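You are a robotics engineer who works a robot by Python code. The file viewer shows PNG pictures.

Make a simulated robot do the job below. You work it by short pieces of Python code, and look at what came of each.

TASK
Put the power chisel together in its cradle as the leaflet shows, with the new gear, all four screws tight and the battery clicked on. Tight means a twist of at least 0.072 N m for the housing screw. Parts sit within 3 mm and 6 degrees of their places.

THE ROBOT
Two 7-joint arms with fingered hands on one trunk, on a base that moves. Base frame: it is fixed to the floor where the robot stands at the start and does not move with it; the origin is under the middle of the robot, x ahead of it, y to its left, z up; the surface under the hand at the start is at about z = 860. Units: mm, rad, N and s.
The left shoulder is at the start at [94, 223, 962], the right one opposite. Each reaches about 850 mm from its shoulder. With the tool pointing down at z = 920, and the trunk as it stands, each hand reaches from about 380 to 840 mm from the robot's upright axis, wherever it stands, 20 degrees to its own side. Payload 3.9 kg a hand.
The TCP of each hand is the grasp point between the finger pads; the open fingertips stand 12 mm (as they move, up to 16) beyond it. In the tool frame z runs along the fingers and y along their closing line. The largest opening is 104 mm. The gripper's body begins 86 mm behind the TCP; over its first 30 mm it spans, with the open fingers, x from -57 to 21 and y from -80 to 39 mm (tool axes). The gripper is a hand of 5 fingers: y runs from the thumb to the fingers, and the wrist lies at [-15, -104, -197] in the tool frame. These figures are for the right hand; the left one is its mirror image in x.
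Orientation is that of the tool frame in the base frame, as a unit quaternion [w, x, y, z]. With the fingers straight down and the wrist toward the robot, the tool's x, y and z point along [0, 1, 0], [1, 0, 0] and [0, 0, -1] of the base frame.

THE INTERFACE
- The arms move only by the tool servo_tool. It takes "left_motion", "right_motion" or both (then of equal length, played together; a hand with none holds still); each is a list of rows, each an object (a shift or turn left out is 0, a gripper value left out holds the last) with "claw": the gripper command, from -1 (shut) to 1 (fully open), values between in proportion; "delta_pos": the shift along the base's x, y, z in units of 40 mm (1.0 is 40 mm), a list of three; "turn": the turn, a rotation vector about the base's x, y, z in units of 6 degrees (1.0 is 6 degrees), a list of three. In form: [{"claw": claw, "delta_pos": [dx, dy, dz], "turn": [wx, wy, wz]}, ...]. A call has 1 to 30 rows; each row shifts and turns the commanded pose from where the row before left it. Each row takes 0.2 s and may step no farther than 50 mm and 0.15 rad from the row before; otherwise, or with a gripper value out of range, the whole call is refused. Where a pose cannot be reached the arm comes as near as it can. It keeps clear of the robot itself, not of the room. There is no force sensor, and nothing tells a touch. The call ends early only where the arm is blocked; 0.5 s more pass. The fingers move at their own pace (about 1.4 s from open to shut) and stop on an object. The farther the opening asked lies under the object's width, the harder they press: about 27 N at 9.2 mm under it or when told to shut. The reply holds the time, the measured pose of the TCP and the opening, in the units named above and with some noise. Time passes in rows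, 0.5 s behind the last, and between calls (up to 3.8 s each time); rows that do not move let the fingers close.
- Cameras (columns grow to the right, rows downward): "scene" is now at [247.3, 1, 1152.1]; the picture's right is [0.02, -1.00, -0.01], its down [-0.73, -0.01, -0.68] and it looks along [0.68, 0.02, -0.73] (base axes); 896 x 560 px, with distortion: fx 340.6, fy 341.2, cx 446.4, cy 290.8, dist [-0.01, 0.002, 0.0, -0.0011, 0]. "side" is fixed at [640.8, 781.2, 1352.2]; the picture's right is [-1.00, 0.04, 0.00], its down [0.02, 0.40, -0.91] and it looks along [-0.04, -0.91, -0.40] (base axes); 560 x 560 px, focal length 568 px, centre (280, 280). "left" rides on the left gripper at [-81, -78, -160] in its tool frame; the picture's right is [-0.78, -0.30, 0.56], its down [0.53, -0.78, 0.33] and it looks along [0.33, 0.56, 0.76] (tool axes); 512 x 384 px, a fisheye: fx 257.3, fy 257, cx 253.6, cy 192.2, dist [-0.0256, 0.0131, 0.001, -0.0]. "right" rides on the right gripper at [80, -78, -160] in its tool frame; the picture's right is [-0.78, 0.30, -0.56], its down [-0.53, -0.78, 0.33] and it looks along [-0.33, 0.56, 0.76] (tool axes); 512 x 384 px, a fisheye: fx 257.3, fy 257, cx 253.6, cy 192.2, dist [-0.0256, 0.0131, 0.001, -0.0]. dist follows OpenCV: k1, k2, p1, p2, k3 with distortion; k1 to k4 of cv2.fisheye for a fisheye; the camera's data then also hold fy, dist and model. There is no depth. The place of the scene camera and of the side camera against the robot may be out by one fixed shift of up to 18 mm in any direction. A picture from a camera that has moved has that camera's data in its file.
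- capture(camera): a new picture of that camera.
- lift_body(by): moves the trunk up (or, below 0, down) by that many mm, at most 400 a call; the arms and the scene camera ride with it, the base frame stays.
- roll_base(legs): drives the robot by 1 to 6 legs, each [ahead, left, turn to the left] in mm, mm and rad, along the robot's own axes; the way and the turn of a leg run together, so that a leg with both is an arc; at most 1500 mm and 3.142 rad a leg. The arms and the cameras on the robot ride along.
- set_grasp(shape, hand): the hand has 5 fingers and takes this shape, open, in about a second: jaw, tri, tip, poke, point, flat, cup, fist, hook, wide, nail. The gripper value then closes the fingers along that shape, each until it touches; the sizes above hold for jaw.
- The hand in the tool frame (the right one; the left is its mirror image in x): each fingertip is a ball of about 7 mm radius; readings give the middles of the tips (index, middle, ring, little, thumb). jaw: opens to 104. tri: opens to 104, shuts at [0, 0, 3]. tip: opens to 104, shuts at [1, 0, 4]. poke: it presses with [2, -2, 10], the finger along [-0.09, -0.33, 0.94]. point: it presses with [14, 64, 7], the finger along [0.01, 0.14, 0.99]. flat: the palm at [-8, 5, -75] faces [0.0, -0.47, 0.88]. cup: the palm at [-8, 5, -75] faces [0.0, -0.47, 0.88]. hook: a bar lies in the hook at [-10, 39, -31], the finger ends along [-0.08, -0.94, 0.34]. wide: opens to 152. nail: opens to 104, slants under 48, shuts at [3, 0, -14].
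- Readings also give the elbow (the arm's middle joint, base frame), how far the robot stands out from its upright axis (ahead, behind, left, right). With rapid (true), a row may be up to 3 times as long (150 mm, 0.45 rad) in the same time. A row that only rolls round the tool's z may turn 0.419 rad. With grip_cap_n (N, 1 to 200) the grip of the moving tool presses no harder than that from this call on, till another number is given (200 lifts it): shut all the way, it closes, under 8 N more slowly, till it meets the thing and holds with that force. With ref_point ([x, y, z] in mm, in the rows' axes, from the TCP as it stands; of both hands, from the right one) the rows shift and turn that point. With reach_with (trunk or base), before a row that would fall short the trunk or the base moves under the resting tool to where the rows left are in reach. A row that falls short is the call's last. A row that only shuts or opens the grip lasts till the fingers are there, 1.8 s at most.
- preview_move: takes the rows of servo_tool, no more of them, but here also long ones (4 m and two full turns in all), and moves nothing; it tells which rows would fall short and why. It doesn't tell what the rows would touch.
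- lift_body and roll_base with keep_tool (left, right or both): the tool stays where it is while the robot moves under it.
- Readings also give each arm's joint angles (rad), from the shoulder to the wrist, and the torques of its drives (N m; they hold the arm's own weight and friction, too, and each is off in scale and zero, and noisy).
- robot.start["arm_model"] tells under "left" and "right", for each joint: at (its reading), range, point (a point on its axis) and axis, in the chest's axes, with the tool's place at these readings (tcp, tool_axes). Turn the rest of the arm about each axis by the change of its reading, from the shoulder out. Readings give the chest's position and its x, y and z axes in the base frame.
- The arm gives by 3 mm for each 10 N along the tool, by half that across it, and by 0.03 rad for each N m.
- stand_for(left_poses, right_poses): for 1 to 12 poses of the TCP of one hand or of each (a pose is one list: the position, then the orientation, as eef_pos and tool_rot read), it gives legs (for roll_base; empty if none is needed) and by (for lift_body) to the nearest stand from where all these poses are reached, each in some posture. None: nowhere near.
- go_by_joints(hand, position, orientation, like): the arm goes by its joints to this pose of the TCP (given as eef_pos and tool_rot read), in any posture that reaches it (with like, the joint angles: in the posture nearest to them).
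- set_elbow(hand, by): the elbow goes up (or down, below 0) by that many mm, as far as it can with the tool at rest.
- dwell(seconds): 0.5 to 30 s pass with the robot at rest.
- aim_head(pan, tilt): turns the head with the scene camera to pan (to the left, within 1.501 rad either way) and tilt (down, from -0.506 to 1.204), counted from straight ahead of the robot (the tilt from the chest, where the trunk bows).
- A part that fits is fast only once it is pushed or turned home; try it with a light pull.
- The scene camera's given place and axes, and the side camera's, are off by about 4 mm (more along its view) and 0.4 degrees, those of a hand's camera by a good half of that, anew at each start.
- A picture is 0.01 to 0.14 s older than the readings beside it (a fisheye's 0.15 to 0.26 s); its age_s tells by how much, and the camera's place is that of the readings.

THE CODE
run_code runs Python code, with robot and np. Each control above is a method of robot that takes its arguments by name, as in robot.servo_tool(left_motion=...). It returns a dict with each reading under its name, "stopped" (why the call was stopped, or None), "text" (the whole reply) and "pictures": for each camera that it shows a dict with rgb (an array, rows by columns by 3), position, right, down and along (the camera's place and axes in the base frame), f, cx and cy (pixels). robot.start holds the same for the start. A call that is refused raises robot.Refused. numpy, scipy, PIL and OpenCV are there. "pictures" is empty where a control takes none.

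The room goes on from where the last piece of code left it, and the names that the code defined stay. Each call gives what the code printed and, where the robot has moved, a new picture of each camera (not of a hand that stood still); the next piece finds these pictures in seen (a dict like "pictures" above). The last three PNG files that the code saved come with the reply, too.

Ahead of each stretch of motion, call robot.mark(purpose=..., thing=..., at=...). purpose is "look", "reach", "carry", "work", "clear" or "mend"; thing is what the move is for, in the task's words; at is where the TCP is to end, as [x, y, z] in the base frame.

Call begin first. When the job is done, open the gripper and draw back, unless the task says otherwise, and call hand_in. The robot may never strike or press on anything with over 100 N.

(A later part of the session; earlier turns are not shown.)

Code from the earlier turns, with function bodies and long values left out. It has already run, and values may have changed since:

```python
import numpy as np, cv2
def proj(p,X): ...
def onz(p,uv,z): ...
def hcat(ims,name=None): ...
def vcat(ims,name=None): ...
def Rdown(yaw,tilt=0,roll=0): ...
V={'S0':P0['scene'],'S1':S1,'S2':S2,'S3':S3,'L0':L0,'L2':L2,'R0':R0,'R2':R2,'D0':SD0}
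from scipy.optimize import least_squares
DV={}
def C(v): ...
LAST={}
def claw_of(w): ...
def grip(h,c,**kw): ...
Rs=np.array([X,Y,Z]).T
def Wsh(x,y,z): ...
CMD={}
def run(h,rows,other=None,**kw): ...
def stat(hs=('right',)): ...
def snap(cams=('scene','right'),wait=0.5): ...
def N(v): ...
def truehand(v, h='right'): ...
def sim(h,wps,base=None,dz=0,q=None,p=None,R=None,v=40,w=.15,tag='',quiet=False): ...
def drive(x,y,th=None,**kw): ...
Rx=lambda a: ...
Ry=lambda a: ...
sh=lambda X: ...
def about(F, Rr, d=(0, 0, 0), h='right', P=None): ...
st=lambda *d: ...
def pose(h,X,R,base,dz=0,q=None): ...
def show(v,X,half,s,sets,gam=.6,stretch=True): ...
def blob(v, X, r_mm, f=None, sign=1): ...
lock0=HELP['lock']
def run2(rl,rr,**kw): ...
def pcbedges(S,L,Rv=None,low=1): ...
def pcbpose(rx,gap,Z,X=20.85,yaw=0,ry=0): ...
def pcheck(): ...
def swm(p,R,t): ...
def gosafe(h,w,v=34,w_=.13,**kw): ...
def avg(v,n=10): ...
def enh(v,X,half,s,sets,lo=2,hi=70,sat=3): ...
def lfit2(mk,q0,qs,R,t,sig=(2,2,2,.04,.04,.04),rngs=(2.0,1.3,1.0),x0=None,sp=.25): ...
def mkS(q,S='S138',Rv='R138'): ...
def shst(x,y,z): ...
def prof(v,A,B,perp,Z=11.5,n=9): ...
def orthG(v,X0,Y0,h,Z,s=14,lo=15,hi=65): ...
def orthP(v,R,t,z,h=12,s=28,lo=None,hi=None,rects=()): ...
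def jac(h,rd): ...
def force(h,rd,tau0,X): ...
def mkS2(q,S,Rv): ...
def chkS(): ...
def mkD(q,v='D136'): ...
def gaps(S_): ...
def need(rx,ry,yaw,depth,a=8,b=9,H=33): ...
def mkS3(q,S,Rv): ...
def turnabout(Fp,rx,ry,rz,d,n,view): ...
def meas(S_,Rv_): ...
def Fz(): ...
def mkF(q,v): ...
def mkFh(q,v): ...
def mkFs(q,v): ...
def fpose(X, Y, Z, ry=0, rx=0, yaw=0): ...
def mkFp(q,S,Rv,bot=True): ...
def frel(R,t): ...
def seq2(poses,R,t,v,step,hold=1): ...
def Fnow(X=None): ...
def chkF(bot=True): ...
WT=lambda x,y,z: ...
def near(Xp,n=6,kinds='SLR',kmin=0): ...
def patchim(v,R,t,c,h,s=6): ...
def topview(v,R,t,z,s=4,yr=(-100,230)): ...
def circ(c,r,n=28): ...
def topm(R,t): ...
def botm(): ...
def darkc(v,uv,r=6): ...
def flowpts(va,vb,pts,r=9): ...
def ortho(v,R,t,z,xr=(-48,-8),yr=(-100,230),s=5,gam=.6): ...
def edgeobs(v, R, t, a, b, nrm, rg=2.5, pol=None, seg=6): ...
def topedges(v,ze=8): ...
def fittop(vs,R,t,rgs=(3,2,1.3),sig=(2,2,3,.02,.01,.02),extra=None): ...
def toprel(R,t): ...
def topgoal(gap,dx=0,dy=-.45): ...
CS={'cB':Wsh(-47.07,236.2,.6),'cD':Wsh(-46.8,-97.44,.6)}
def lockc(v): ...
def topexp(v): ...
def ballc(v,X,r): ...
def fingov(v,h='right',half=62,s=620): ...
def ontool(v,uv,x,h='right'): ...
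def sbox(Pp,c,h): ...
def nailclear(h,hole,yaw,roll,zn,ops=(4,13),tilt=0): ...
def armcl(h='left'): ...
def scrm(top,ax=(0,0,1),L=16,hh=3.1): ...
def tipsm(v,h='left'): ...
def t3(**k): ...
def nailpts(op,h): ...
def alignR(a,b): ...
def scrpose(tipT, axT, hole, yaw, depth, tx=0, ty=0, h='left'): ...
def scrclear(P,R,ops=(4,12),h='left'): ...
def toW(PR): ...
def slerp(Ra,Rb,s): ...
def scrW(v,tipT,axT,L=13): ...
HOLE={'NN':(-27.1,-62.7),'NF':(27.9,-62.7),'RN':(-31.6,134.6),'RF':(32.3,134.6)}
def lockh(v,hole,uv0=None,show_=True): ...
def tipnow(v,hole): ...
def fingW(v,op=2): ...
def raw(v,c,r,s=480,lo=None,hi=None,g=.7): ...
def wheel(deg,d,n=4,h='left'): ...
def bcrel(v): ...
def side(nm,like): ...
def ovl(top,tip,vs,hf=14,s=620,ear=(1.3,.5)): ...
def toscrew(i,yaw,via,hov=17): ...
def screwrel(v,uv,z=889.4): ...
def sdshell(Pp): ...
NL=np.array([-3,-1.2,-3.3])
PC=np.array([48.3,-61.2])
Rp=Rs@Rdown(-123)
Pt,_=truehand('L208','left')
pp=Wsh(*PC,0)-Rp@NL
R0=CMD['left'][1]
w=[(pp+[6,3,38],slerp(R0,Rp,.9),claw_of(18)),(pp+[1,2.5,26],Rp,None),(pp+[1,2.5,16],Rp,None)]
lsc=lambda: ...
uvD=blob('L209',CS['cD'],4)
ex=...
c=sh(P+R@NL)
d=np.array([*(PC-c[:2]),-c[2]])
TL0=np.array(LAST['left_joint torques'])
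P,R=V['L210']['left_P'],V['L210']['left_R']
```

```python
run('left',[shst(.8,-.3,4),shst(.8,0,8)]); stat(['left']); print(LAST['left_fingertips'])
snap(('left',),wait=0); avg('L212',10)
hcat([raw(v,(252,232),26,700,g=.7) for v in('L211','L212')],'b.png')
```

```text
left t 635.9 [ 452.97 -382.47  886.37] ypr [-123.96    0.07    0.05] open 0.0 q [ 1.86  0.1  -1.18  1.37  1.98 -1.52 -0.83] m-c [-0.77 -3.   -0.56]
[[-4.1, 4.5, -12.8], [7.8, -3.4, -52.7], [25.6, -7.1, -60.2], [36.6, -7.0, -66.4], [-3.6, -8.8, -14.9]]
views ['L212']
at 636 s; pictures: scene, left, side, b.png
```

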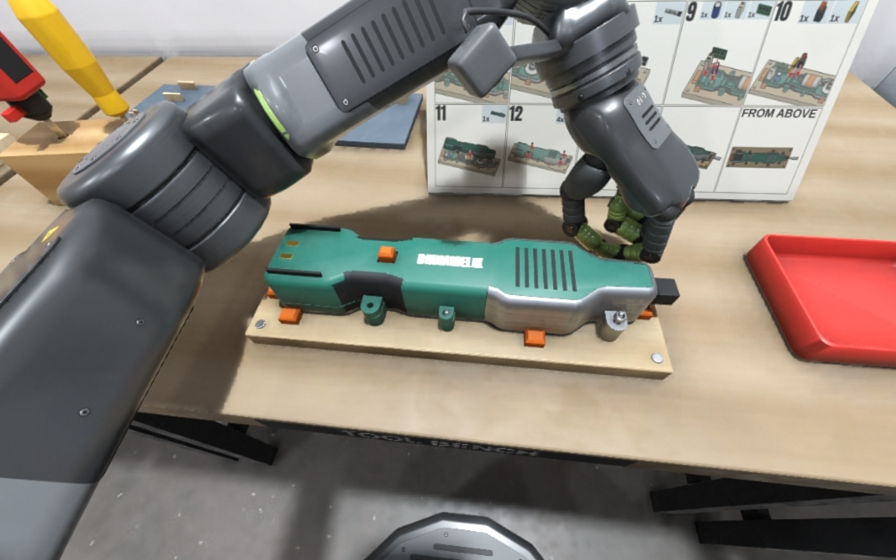

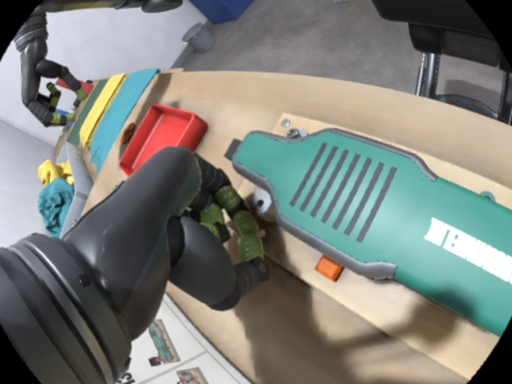

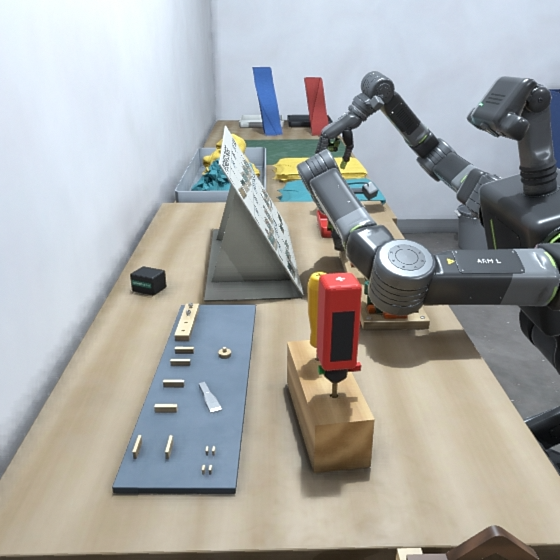

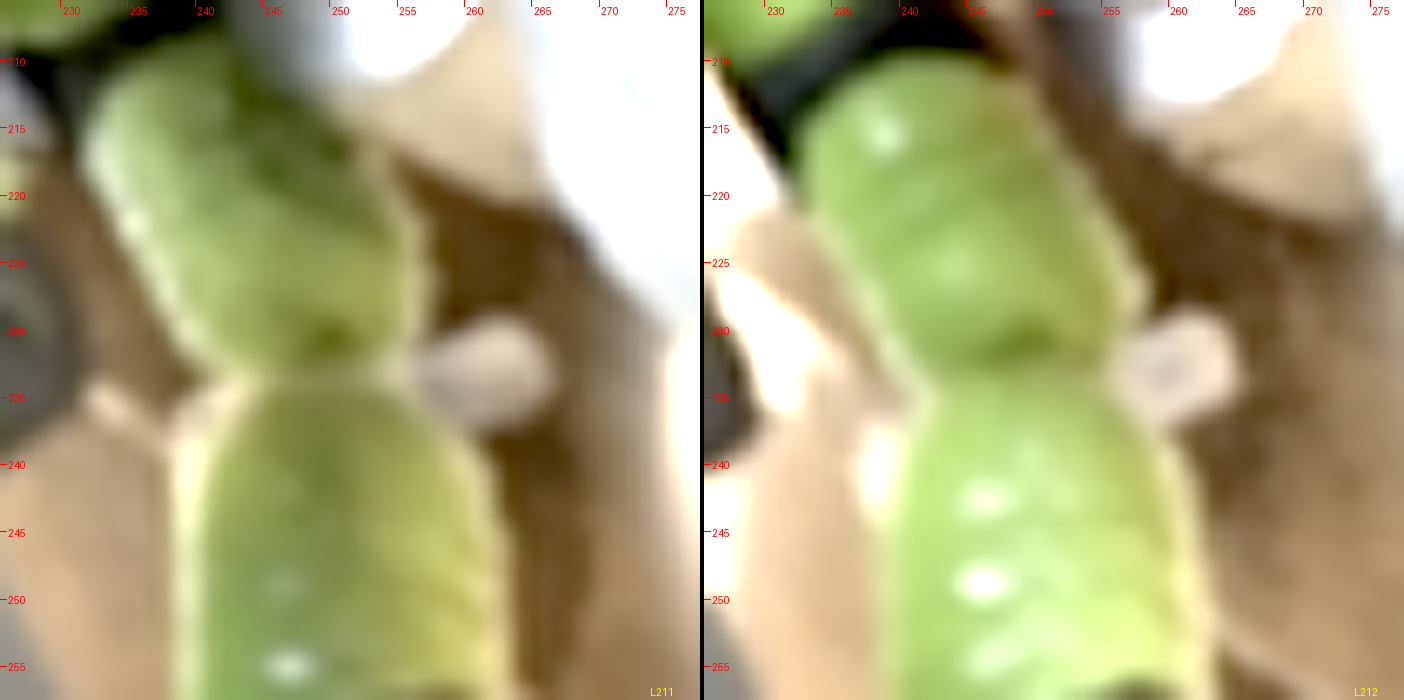

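```python
def toolpt(v,uv,axis,val,h='left'):
    p=N(v); a=onz(p,np.array(uv,float),V[v][h+'_P'][2]-50); o=p['position']; P,R=V[v][h+'_P'],V[v][h+'_R']; o_=R.T@(o-P); d=R.T@(a-o); return (o_+d*(val-o_[axis])/d[axis]).round(1)
for z in(-5,-6.5): print(toolpt('L212',(263,232.3),2,z),toolpt('L212',(240,240.5),2,z))
R0=CMD['left'][1]; p=CMD['left'][0]; R1=Rs@Ry(-12)@Rdown(-90)
w=[(p+[2,0,40],R0,None),(Wsh(30,20,78),slerp(R0,R1,.5),None),(Wsh(-20,135,78),R1,None)]; q=sim('left',w)
R2=Rs@Ry(-82)@Rdown(-90); P2=Wsh(-33,135.5,55)-R2@[-3,-1.2,-6.5]
sim('left',[(P2,R2,None)],base=(-205,-273),q=pose('left',w[-1][0],R1,(-205,-273),q=q)['q'])
robot.mark(purpose='carry',thing='housing screw 2',at=[float(x) for x in P2-[0,0,25]])
gosafe('left',w,v=28,w_=.1); stat(['left'])
snap(('left',),wait=0); avg('L213',4)
hcat([raw(v,(252,232),26,500,g=.7) for v in('L212','L213')],'b.png')
```

```text
[-11.4  -2.8  -5. ] [ 9.   1.3 -5. ]
[-12.1  -3.5  -6.5] [ 8.1  0.5 -6.5]
 rows 7 ikerr 0.000 margin (0.34, 4, 6) {} q [ 1.96  0.85 -0.98  2.17  1.95 -1.39 -0.21] elbow [ 314.  181. 1003.]
 rows 9 ikerr 0.000 margin (0.23, 4, 8) {} q [ 1.47  0.93 -1.09  2.29  0.43 -0.73 -0.47] elbow [ 88. 198. 898.]
rows 11 err [-2.21 -2.46  0.39] [-0.07  0.03  0.09] meas-cmd [-2.21 -2.46  0.39] [-0.07  0.03  0.09]
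left t 638.6 [ 382.73 -186.58  956.39] ypr [-90.98  -0.07  11.97] open 0.0 q [ 1.97  0.85 -0.99  2.17  1.96 -1.39 -0.2 ] m-c [-2.21 -2.46  0.39]
views ['L213']
at 639 s; pictures: scene, left, side, b.png
```

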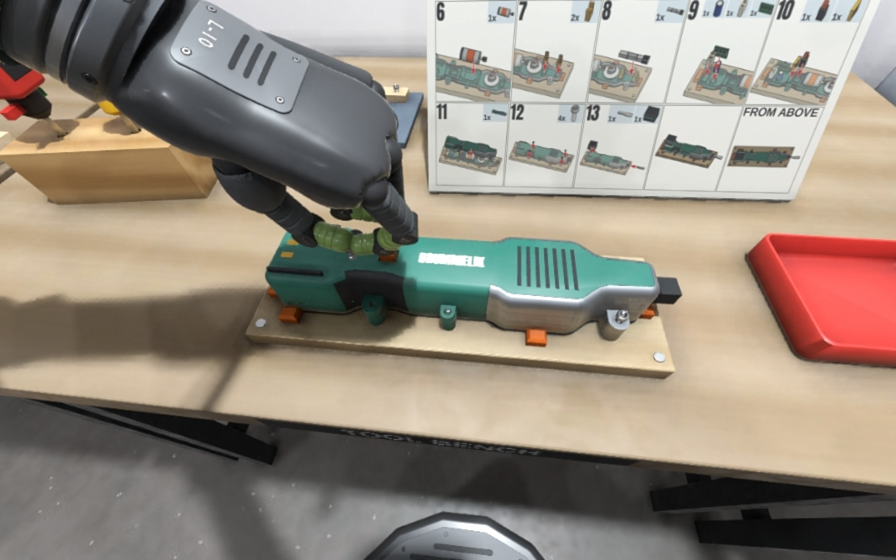

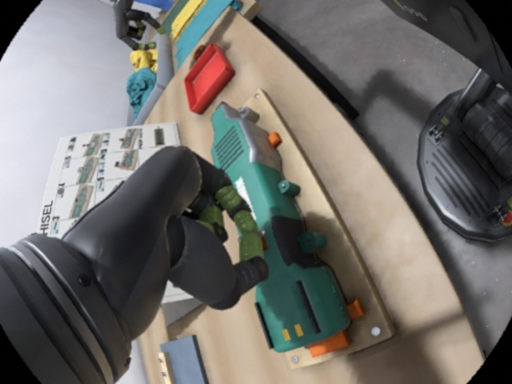

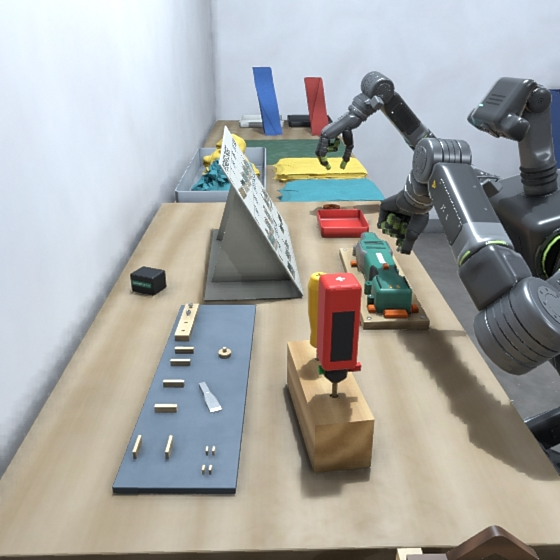

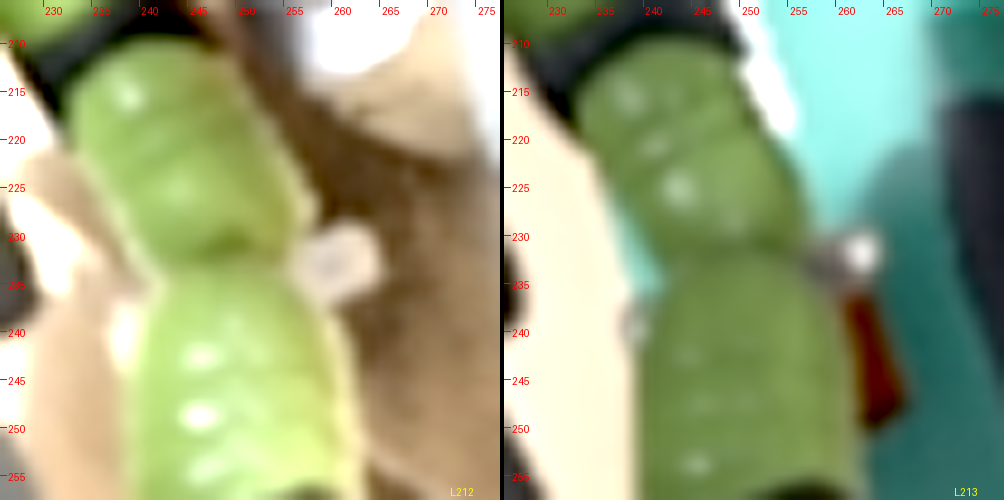

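```python
keep=[CMD['left'][0].copy(),CMD['left'][1].copy()]
drive(-205.,-273.,keep_tool='left'); stat(['left','right']); print(LAST['stopped'])
R2=Rs@Ry(-82)@Rdown(-90); tipT=np.array([-11.7,-3,-5.7]); P2=Wsh(-32.5,135.5,21.8+24)-R2@tipT; R0=CMD['left'][1]; p=CMD['left'][0]
w=[(P2+[3,0,16],slerp(R0,R2,.7),None),(P2,R2,None)]; sim('left',w)
gosafe('left',w,v=14,w_=.12); stat(['left']); print(LAST['left_fingertips'])
snap(('scene','left','side')); avg('L214',8); avg('S214',8); avg('D214',15)
HOLE['RN']=(-31.8,135.3); HN=Wsh(*HOLE['RN'],21.8); H3=np.array([*HOLE['RN'],21.8]); axT=np.array([1,.15,0.]); axT/=np.linalg.norm(axT)
def scrW(v,tipT,axT,L=16):
    P,R=truehand(v,'left'); return scrm(P+R@(tipT+axT*(L+4)),R@axT,L=L,hh=4)
hcat([show(v,HN+[0,0,16],hf,640,[((255,0,255),scrW('L214',tipT,axT)),((255,255,0),[circ(HN,2.4),circ(HN,8,50)])],gam=.7) for v,hf in(('L214',32),('S214',36),('D214',45))],'b.png')
```

```text
base [-198.7 -275.9   -0. ]
left t 643.4 [ 389.25 -185.76  957.31] ypr [-90.89   0.07  11.92] open 0.0 q [ 1.96  0.57 -1.09  1.42  1.85 -1.48 -0.72] m-c [0. 0. 0.]
right t 643.4 [ 242.27 -732.57 1000.43] ypr [-0.31  0.07 -0.02] open 24.4 q [ 2.29  1.49 -1.2   1.83  1.59 -1.72  0.34] m-c [0. 0. 0.]
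None
 rows 9 ikerr 0.000 margin (0.21, 4, 8) {} q [ 1.5   0.93 -1.11  2.3   0.43 -0.74 -0.45] elbow [ 95. 199. 899.]
rows 12 err [-0.07  0.43 -1.06] [ 0.22 -0.06 -0.08] meas-cmd [-0.07  0.43 -1.06] [ 0.22 -0.06 -0.08]
left t 646.1 [ 379.6  -186.1   933.53] ypr [-91.15   0.22  82.05] open 0.0 q [ 1.47  0.94 -1.07  2.31  0.45 -0.74 -0.48] m-c [-0.07  0.43 -1.06]
[[-4.1, 4.5, -12.8], [8.5, -2.2, -53.7], [25.3, -6.4, -60.5], [36.9, -7.1, -67.0], [-3.3, -7.2, -14.4]]
views ['S214', 'L214', 'D214']
at 647 s; pictures: scene, right, left, side, b.png
```

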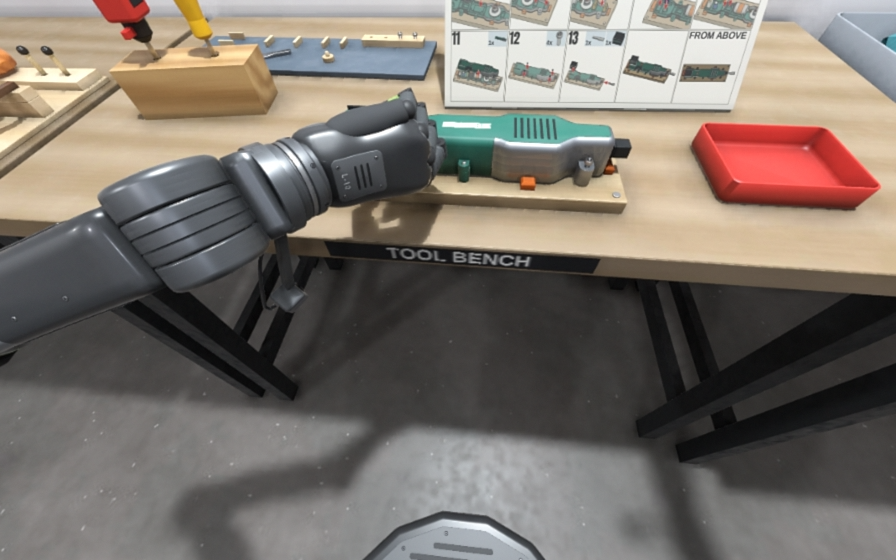

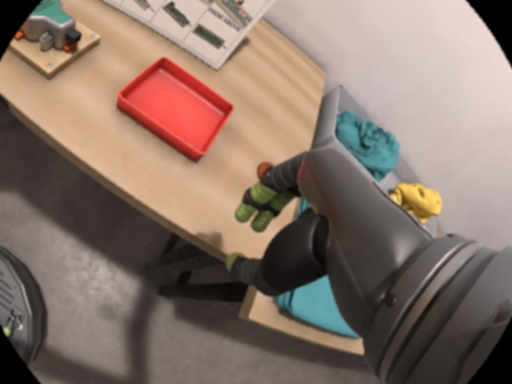

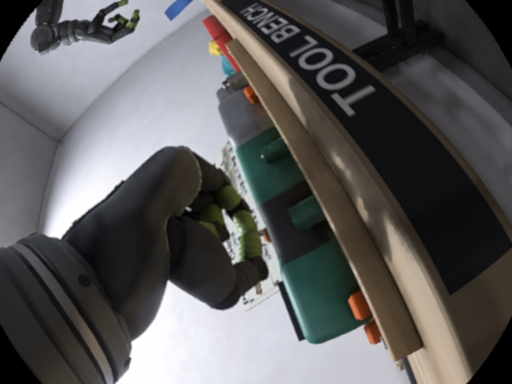

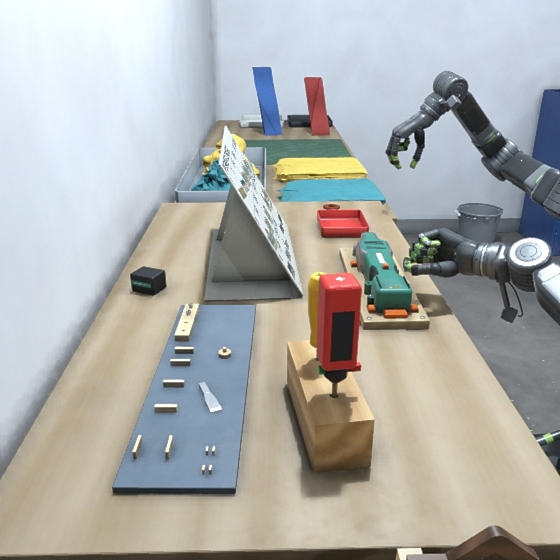

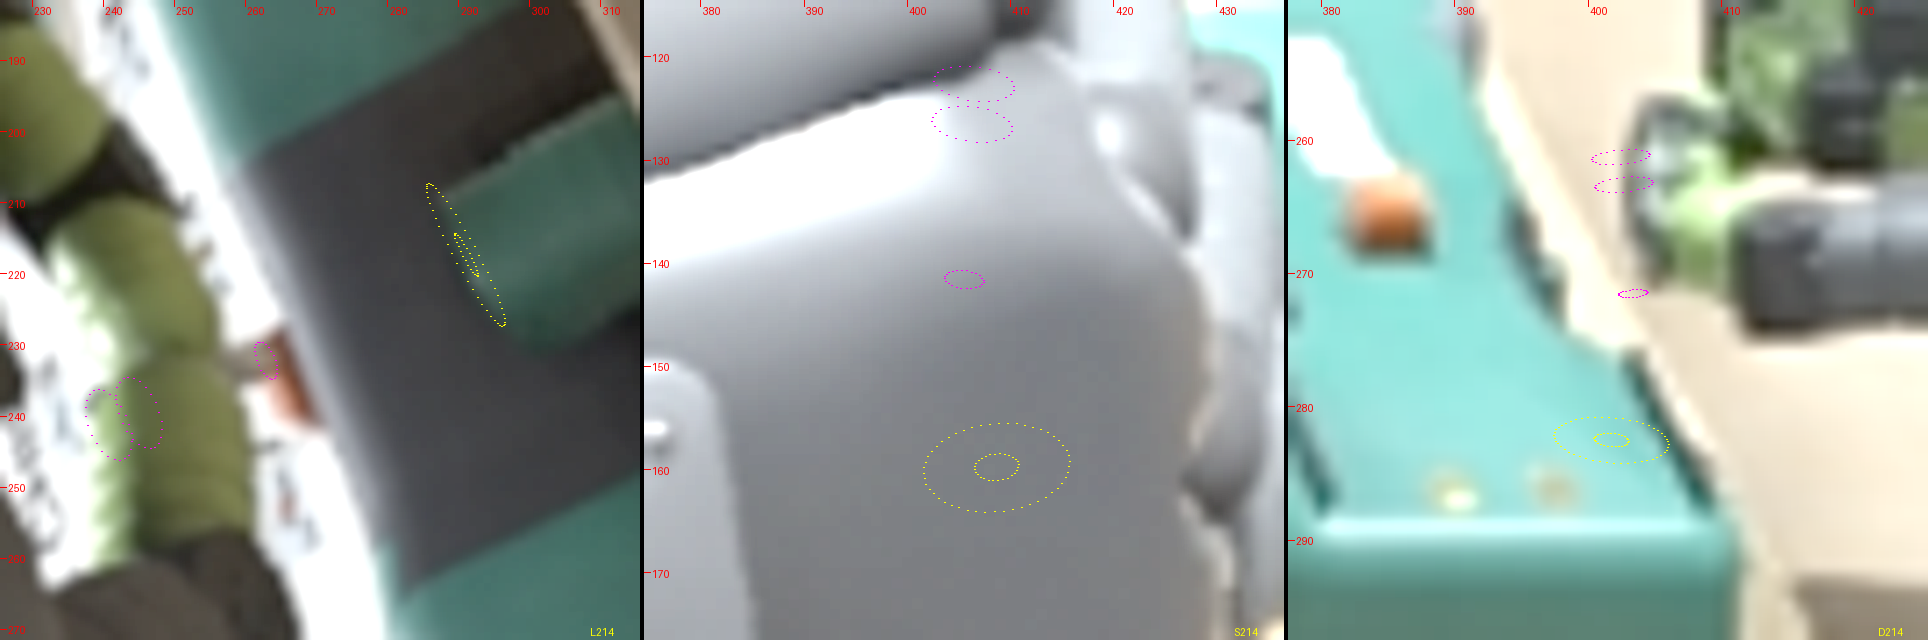

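```python
avg('L214',15); avg('D214',25)
hcat([raw('L214',(285,222),36,900,g=.6),raw('D214',(405,265),14,900,g=.8,hi=230)],'a.png')
print('S base error px',blob('S214',CS['cD'],4)-proj(C('S214'),CS['cD']), sh(onz(C('S214'),blob('S214',CS['cD'],4),878.6)))
def earsil(v,c,r,z0,z1):
    o=sh(C(v)['position'])[:2]-c; a0=np.arctan2(o[1],o[0]); da=np.arccos(r/np.linalg.norm(o)); out=[]
    for s in(-1,1): out.append(np.array([Wsh(c[0]+r*np.cos(a0+s*da),c[1]+r*np.sin(a0+s*da),z) for z in np.linspace(z0,z1,25)]))
    return out+[np.array([Wsh(c[0]+r*np.cos(a),c[1]+r*np.sin(a),z1) for a in np.linspace(a0-da,a0+da,30)])]
def sidemodel(v): return earsil(v,np.array(HOLE['RN']),8,0,21.8)+earsil(v,np.array([-32.5,71.6]),5.8,0,21.8)+[np.array([Wsh(-57.5,y,0) for y in np.linspace(-105,245,150)]),np.array([Wsh(-57.5,245,z) for z in np.linspace(-18,0,15)])]
show('L214',Wsh(-32,140,15),95,1100,[((255,0,255),sidemodel('L214'))],gam=.55).save('b.png')
```

```text
S base error px [-0.14 -0.08] [-46.68 -97.31   0.6 ]
at 647 s; pictures: a.png, b.png
```

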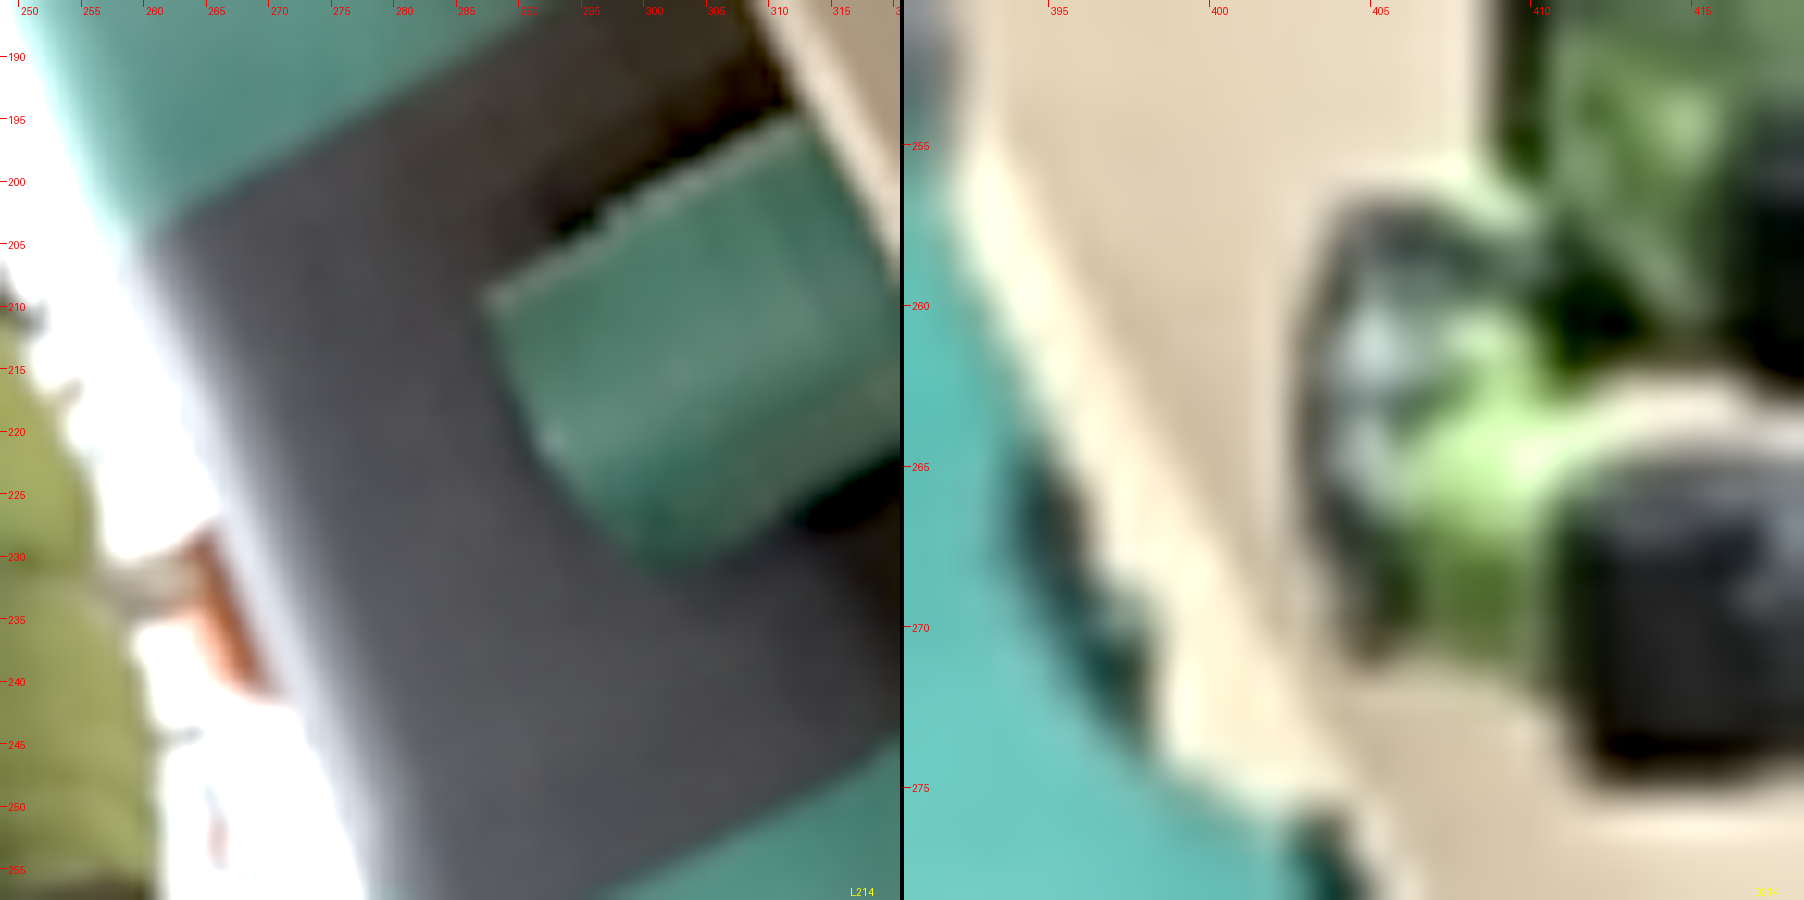

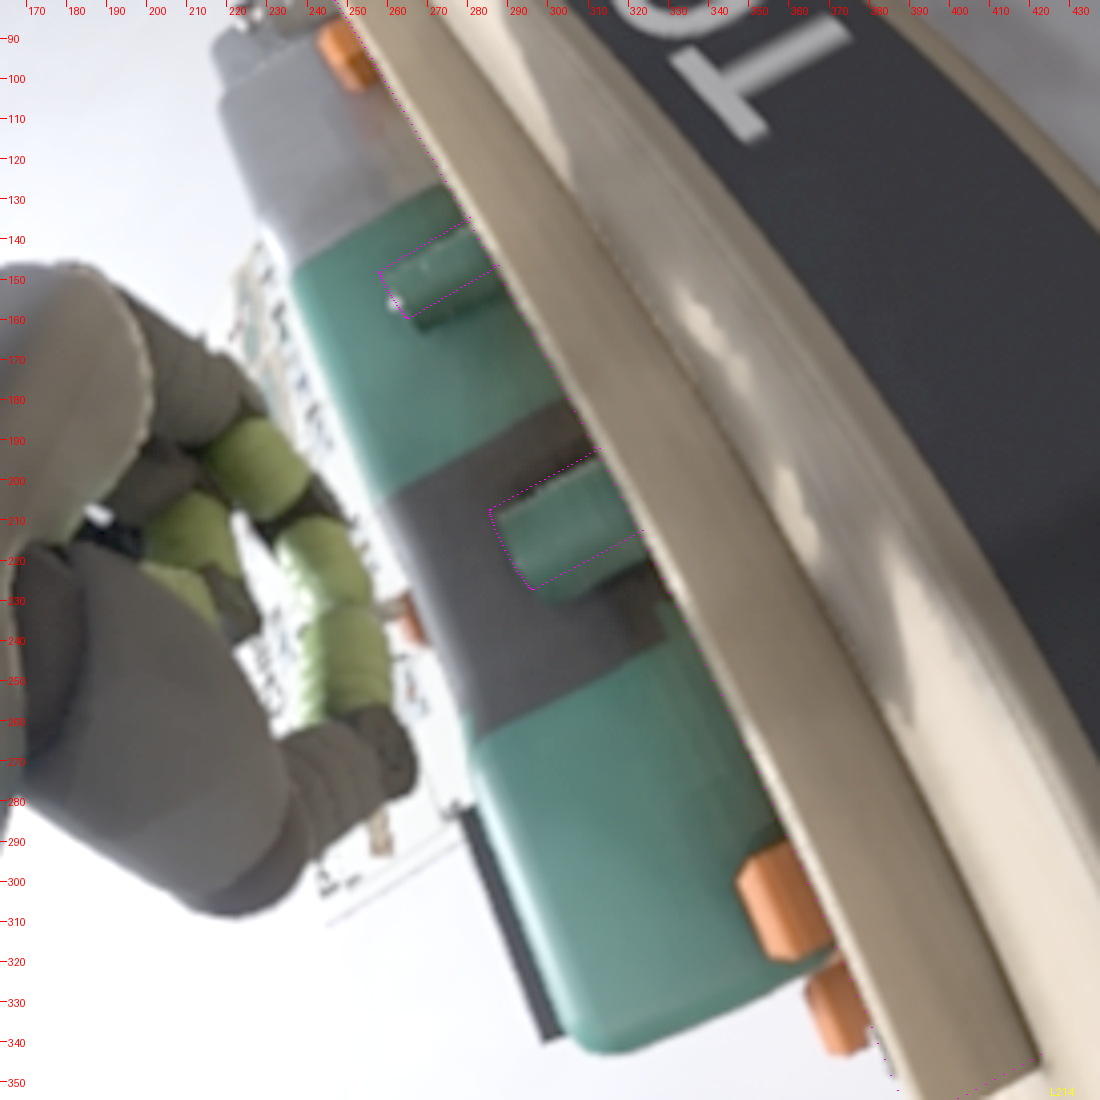

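```python
def lockside(v,x0=None):
    DV.pop(v,None); ps_=np.array([2.5]*3+[.002]*3); x=np.zeros(6) if x0 is None else x0
    for rg in(3.5,1.5):
        DV[v]=x*ps_; ob=[]
        e=earsil(v,np.array(HOLE['RN']),8,3,21); e2=earsil(v,np.array([-32.5,71.6]),5.8,3,21)
        for L_ in(e[:2],):
            l=min(L_,key=lambda a:sh(a[0])[1]); ob+=edgeobs(v,np.eye(3),np.zeros(3),l[0],l[-1],(0,-1,0),rg=rg,pol=-1,seg=5)
        rim=e[2]; rim[:,2]+=.8
        for i in(6,11,16): ob+=edgeobs(v,np.eye(3),np.zeros(3),rim[i],rim[i+5],(0,0,1),rg=rg)
        def f(x):
            DV[v]=x*ps_; return np.r_[[np.dot(proj(C(v),S)-q,n)/.25 for S,n,q in ob],x]
        x=least_squares(f,x,loss='soft_l1',jac='3-point').x; r=f(x)
    print('res',(r[:-6]*.25).round(1),'shift',(truehand(v,'left')[0]-V[v]['left_P']).round(2)); return x
x=lockside('L214')
for uvD in((404.9,270.7),):
    a=t3(L214=(263,232.3),D214=uvD); print(sh(a)-H3,[(proj(C(v),a)-u).round(2) for v,u in(('L214',(263,232.3)),('D214',uvD))]); P,R=truehand('L214','left'); print('in hand',R.T@(a-P))
hcat([show('L214',HN+[0,0,12],30,800,[((255,0,255),sidemodel('L214')[:3]+[np.array([HN+[0,0,z] for z in np.linspace(0,30,30)])])],gam=.55),show('D214',HN+[0,0,25],35,800,[((255,0,255),[np.array([HN+[0,0,z] for z in np.linspace(0,30,30)]),np.array([Wsh(-31.7,y,42) for y in np.linspace(167,212,30)]),np.array([Wsh(-33.6,y,42) for y in np.linspace(-25,25,30)]),np.array([Wsh(-26.35,y,42) for y in np.linspace(41,105,30)])])],gam=.8)],'b.png')
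```

```text
res [-0.1 -0.2  0.6 -0.  -0.2  0.3] shift [-0.53 -0.98  0.55]
[-3.55  0.14 23.5 ] [array([-1.14,  0.02]), array([-0.2 ,  0.43])]
in hand [-11.87  -3.67  -7.74]
at 647 s; pictures: b.png
```

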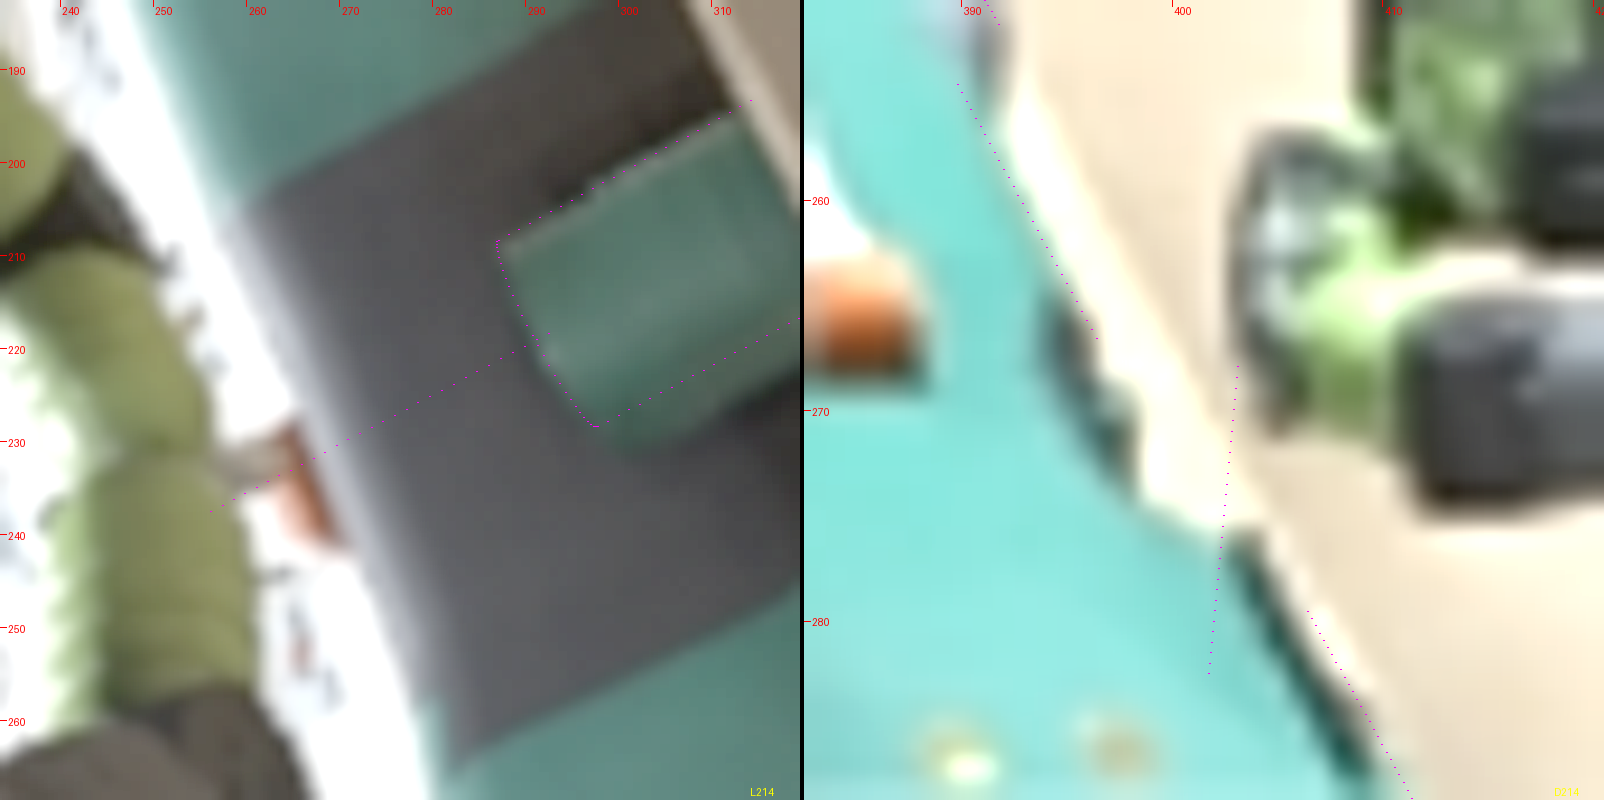

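```python
def bright(v,uv,r=2,sign=1,f=None):
    A=V[v]['f32']; A=A.mean(2) if f is None else f(A); u,w=int(round(uv[0])),int(round(uv[1])); p=sign*A[w-r:w+r+1,u-r:u+r+1]; p=np.clip(p-np.percentile(p,45),0,None); yy,xx=np.mgrid[-r:r+1,-r:r+1]
    return np.array([u+(p*xx).sum()/p.sum(),w+(p*yy).sum()/p.sum()])
blue=lambda A:A[...,2]-.8*A[...,0]; org=lambda A:A[...,0]-A[...,1]
for nm,X,f_,r in(('cB',CS['cB'],blue,3),('cA',Wsh(47.2,236,.6),blue,3),('contact-',Wsh(-7,207,47.3),org,2),('contact+',Wsh(7,207,47.3),org,2),('button',Wsh(0,123.2,52),org,4)):
    u=proj(C('D214'),X); print(nm,u.round(1),(bright('D214',u,r,f=f_)-u).round(2))
A=V['D214']['f32'].mean(2)
for y in range(267,273): print(y,A[y,402:409].round())
print(proj(C('D214'),HN+[0,0,23.5]),proj(C('D214'),HN+[-1,0,23.5]))
```

```text
cB [422. 317.] [0.03 0.11]
cA [368.3 317.6] [0.01 0.58]
contact- [397.9 286.1] [-0.35  0.17]
contact+ [390.  286.2] [-0.33  0.36]
button [385.  265.5] [-0.22 -0.43]
267 [168. 106.  57.  61.  81.  95. 118.]
268 [162. 139.  80.  56.  56.  82.  83.]
269 [163. 162. 105.  63.  44.  75.  73.]
270 [167. 158. 106.  65.  61.  83.  80.]
271 [195. 165. 132.  89. 112. 122. 105.]
272 [212. 178. 160. 161. 166. 168. 162.]
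[402.81 271.12] [403.33 271.11]
at 647 s; pictures: none, as the robot has not moved
```

```python
a=Wsh(*(H3+[-4.3,.45,23.6])); P,R=truehand('L214','left'); tipT=R.T@(a-P); print(tipT)
hT=toolpt('L214',(240,240.5),2,tipT[2]+.5); axT=(hT-tipT)/np.linalg.norm(hT-tipT); print(hT,axT); tipnow('L214',HOLE['RN'])
Rr=Rs@Rx(-7)@Rs.T; print(Rs.T@Rr@R@axT)
q,Rq=about(a,Rr,Rs@[4.3,-.45,-7.6],h='left',P=P)
gosafe('left',[(q,Rq,None)],v=3,w_=.04); stat(['left'])
snap(('left','side')); avg('L215',15); avg('D215',25); x=lockside('L215',x); tipnow('L215',HOLE['RN'])
A=V['D215']['f32'].mean(2)
for y in range(270,277): print(y,A[y,399:407].round())
print(proj(C('D215'),HN+[0,0,16]))
vl=[np.array([HN+[0,0,z] for z in np.linspace(0,30,30)])]
hcat([show('L215',HN+[0,0,12],26,800,[((255,0,255),sidemodel('L215')[:3]+vl),((0,255,255),scrW('L215',tipT,axT))],gam=.55),show('D215',HN+[0,0,20],25,800,[((255,0,255),vl)],gam=.8)],'b.png')
```

```text
[-11.88  -3.98  -8.49]
[ 7.2 -0.3 -8. ] [0.98 0.19 0.03]
tip rel hole [-4.3   0.45 23.6 ] axis meets top at [-8.24  5.17] slant [  9.5 -11.3]
[ 0.16 -0.07  0.98]
rows 5 err [-0.45 -1.02  0.19] [ 0.03  0.06 -0.27] meas-cmd [-0.45 -1.02  0.19] [ 0.03  0.06 -0.27]
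left t 647.9 [ 383.53 -186.77  927.59] ypr [-91.33  -6.97  81.94] open 0.0 q [ 1.34  0.93 -1.    2.3   0.33 -0.67 -0.37] m-c [-0.45 -1.02  0.19]
views ['L215', 'D215']
res [-0.3 -0.   0.5  0.1 -0.1] shift [-0.16 -0.3  -0.18]
tip rel hole [ 0.3  -0.65 16.83] axis meets top at [-2.46  0.57] slant [ 9.3 -4.2]
270 [191. 204.  98.  64. 128. 130. 138. 169.]
271 [193. 209. 150.  71.  71.  87. 106. 130.]
272 [203. 205. 191.  94.  41.  67.  73.  97.]
273 [196. 199. 188.  95.  38.  64.  69.  72.]
274 [175. 192. 185. 117.  87.  98.  78.  72.]
275 [136. 157. 191. 191. 174. 170. 124.  86.]
276 [132. 132. 148. 164. 117. 120. 195. 152.]
[402.46 274.77]
at 648 s; pictures: scene, left, side, b.png
```

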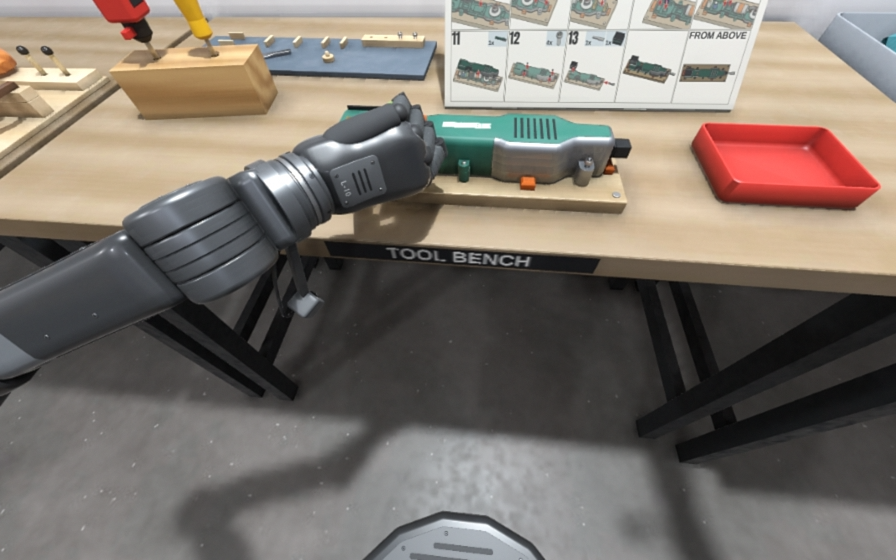

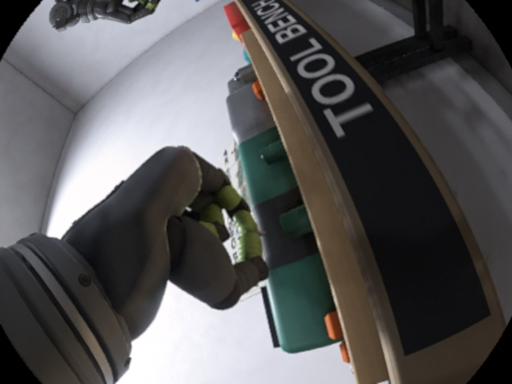

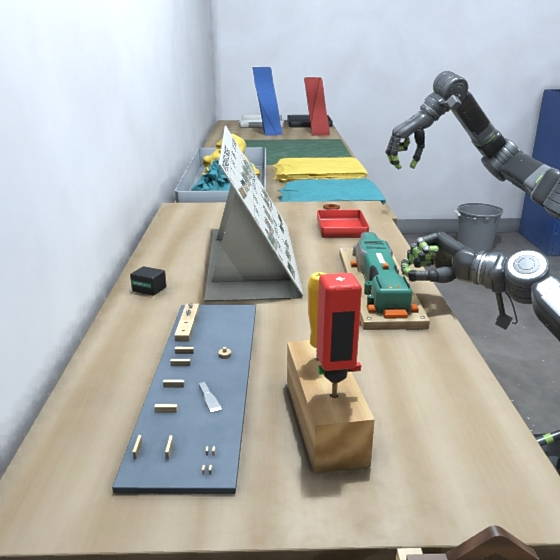

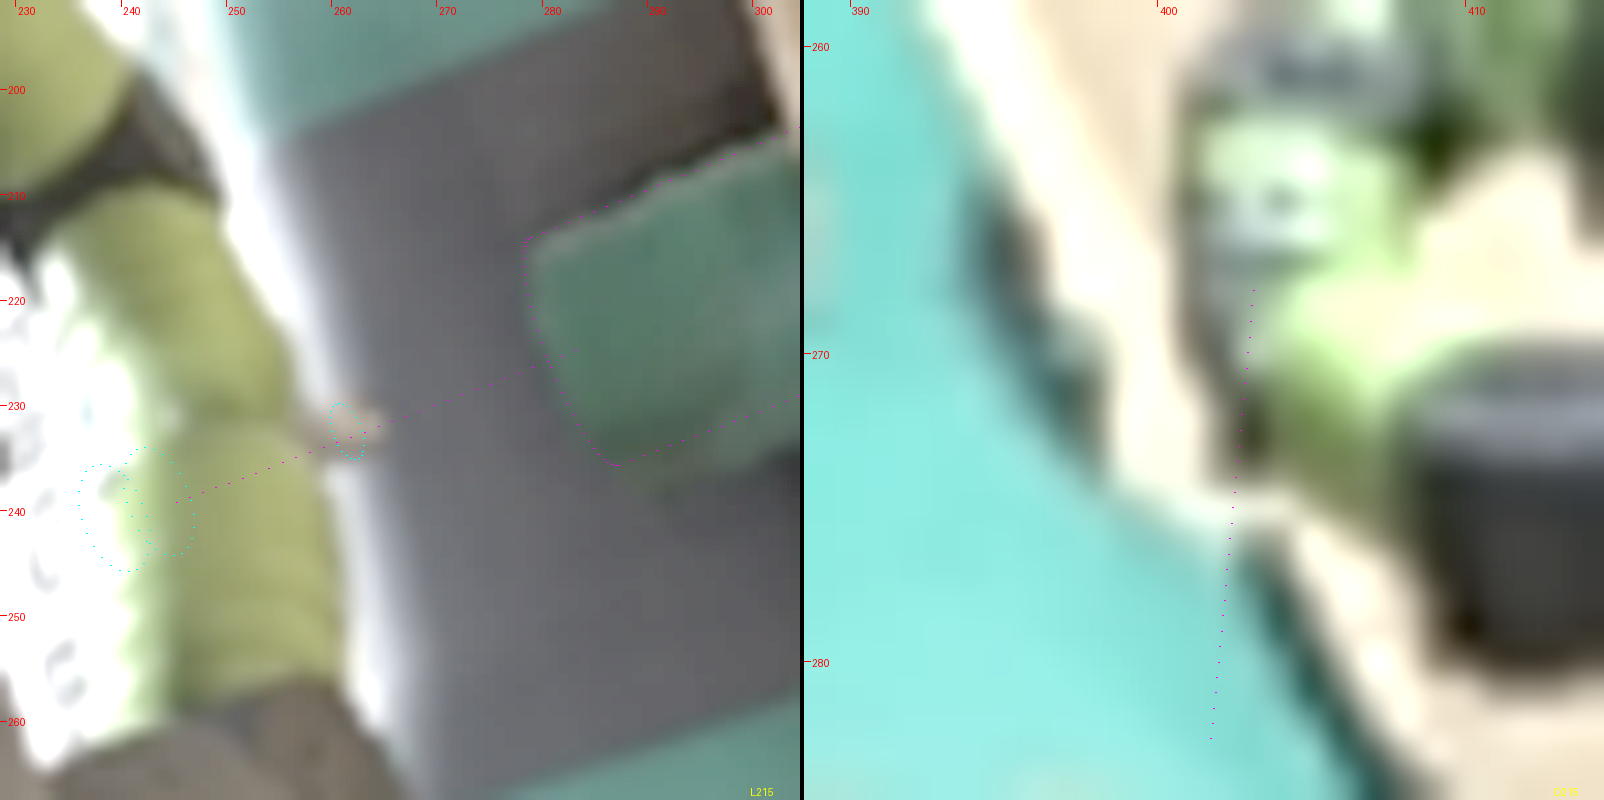

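```python
import inspect
stat(['left'])
print(CMD)
```

```text
left t 648.4 [ 383.6  -186.86  927.79] ypr [-91.33  -6.96  81.98] open 0.0 q [ 1.34  0.93 -1.    2.3   0.33 -0.67 -0.37] m-c [-0.39 -1.12  0.38]
{'right': [array([ 242.27, -732.57, 1000.43]), array([[ 0.01,  1.  , -0.  ],
       [ 1.  , -0.01, -0.  ],
       [-0.  , -0.  , -1.  ]])], 'left': [array([ 383.98, -185.74,  927.41]), array([[ 0.14, -0.02,  0.99],
       [ 0.12, -0.99, -0.04],
       [ 0.98,  0.12, -0.14]])]}
at 648 s; pictures: none, as the robot has not moved
```

```python
robot.mark(purpose='carry',thing='housing screw 2',at=[384.5,-186,910])
d=Rs@np.array([0.6,0.35,-13.5])
run('left',[st(*(d*0.5)),st(*(d*0.35)),st(*(d*0.15))])
vs=snap(('left','side','scene')); 
for v in vs: avg(v,6)
TL0=np.array(LAST['left_joint torques']); stat(['left'])
v=vs[0]; x=lockside(v,x); t,u,hit=tipnow(v,HOLE['RN'])
H3w=Wsh(*HOLE['RN'],21.8) if True else None
print(H3w,H3)
```

```text
views ['L216', 'D216', 'S216']
left t 649.9 [ 384.02 -184.2   914.29] ypr [-91.22  -6.99  82.  ] open 0.0 q [ 1.29  0.93 -1.    2.29  0.28 -0.64 -0.37] m-c [-0.57  1.2   0.38]
res [-0.2 -0.   0.4  0.  -0. ] shift [-0.5  -1.28 -0.56]
tip rel hole [0.34 1.01 2.94] axis meets top at [-0.14  1.22] slant [ 9.3 -4.1]
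[ 373.15 -183.6   899.8 ] [-31.8 135.3  21.8]
at 650 s; pictures: scene, left, side
```

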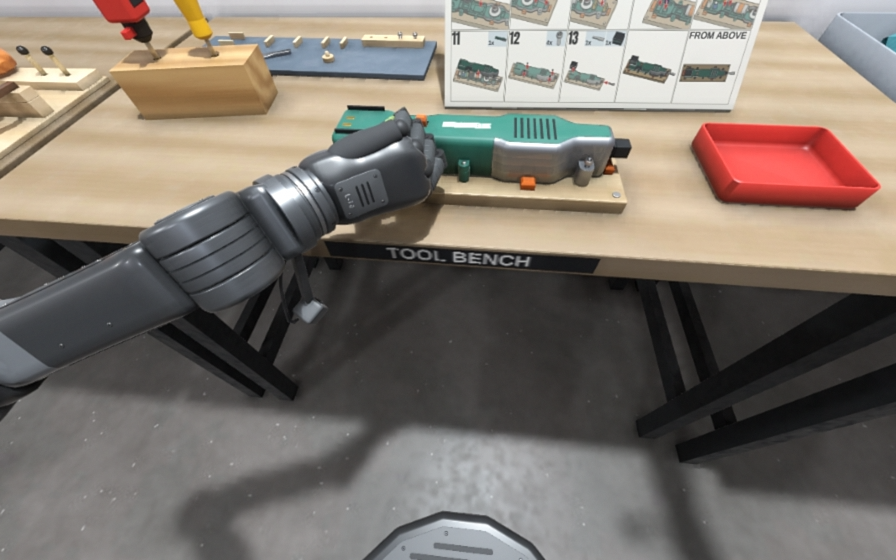

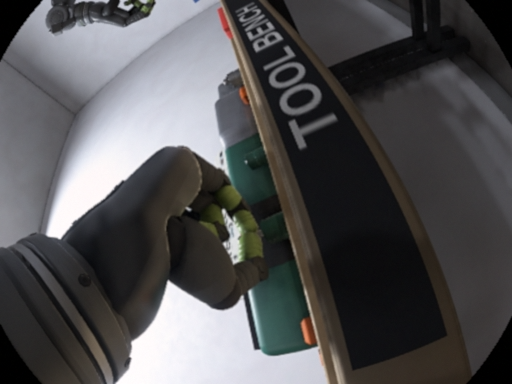

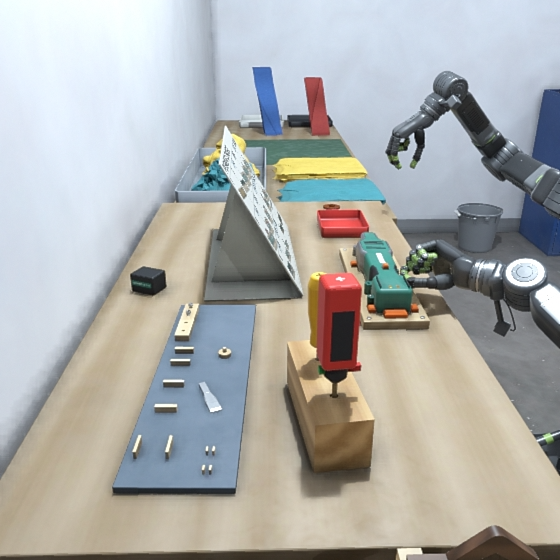

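```python
H3w=Wsh(*HOLE['RN'],21.8)
vert=[np.array([Wsh(*HOLE['RN'],z) for z in np.arange(21.8,45,1.)])]
ear=[np.array([Wsh(HOLE['RN'][0]+r*np.cos(a),HOLE['RN'][1]+r*np.sin(a),21.8) for a in np.linspace(0,6.28,40)]) for r in (2.4,8)]
sc=scrW('L216',tipT,axT)
a=show('L216',H3w,22,560,[((255,0,0),vert+ear),((0,255,255),sc)],gam=.5)
b=show('L216',H3w,22,560,[],gam=.5)
c=show('D216',H3w,22,560,[((255,0,0),vert+ear),((0,255,255),sc)],gam=.6)
d=show('D216',H3w,22,560,[],gam=.6)
vcat([hcat([a,b]),hcat([c,d])]).save('a.png')
```

```text
at 650 s; pictures: a.png
```

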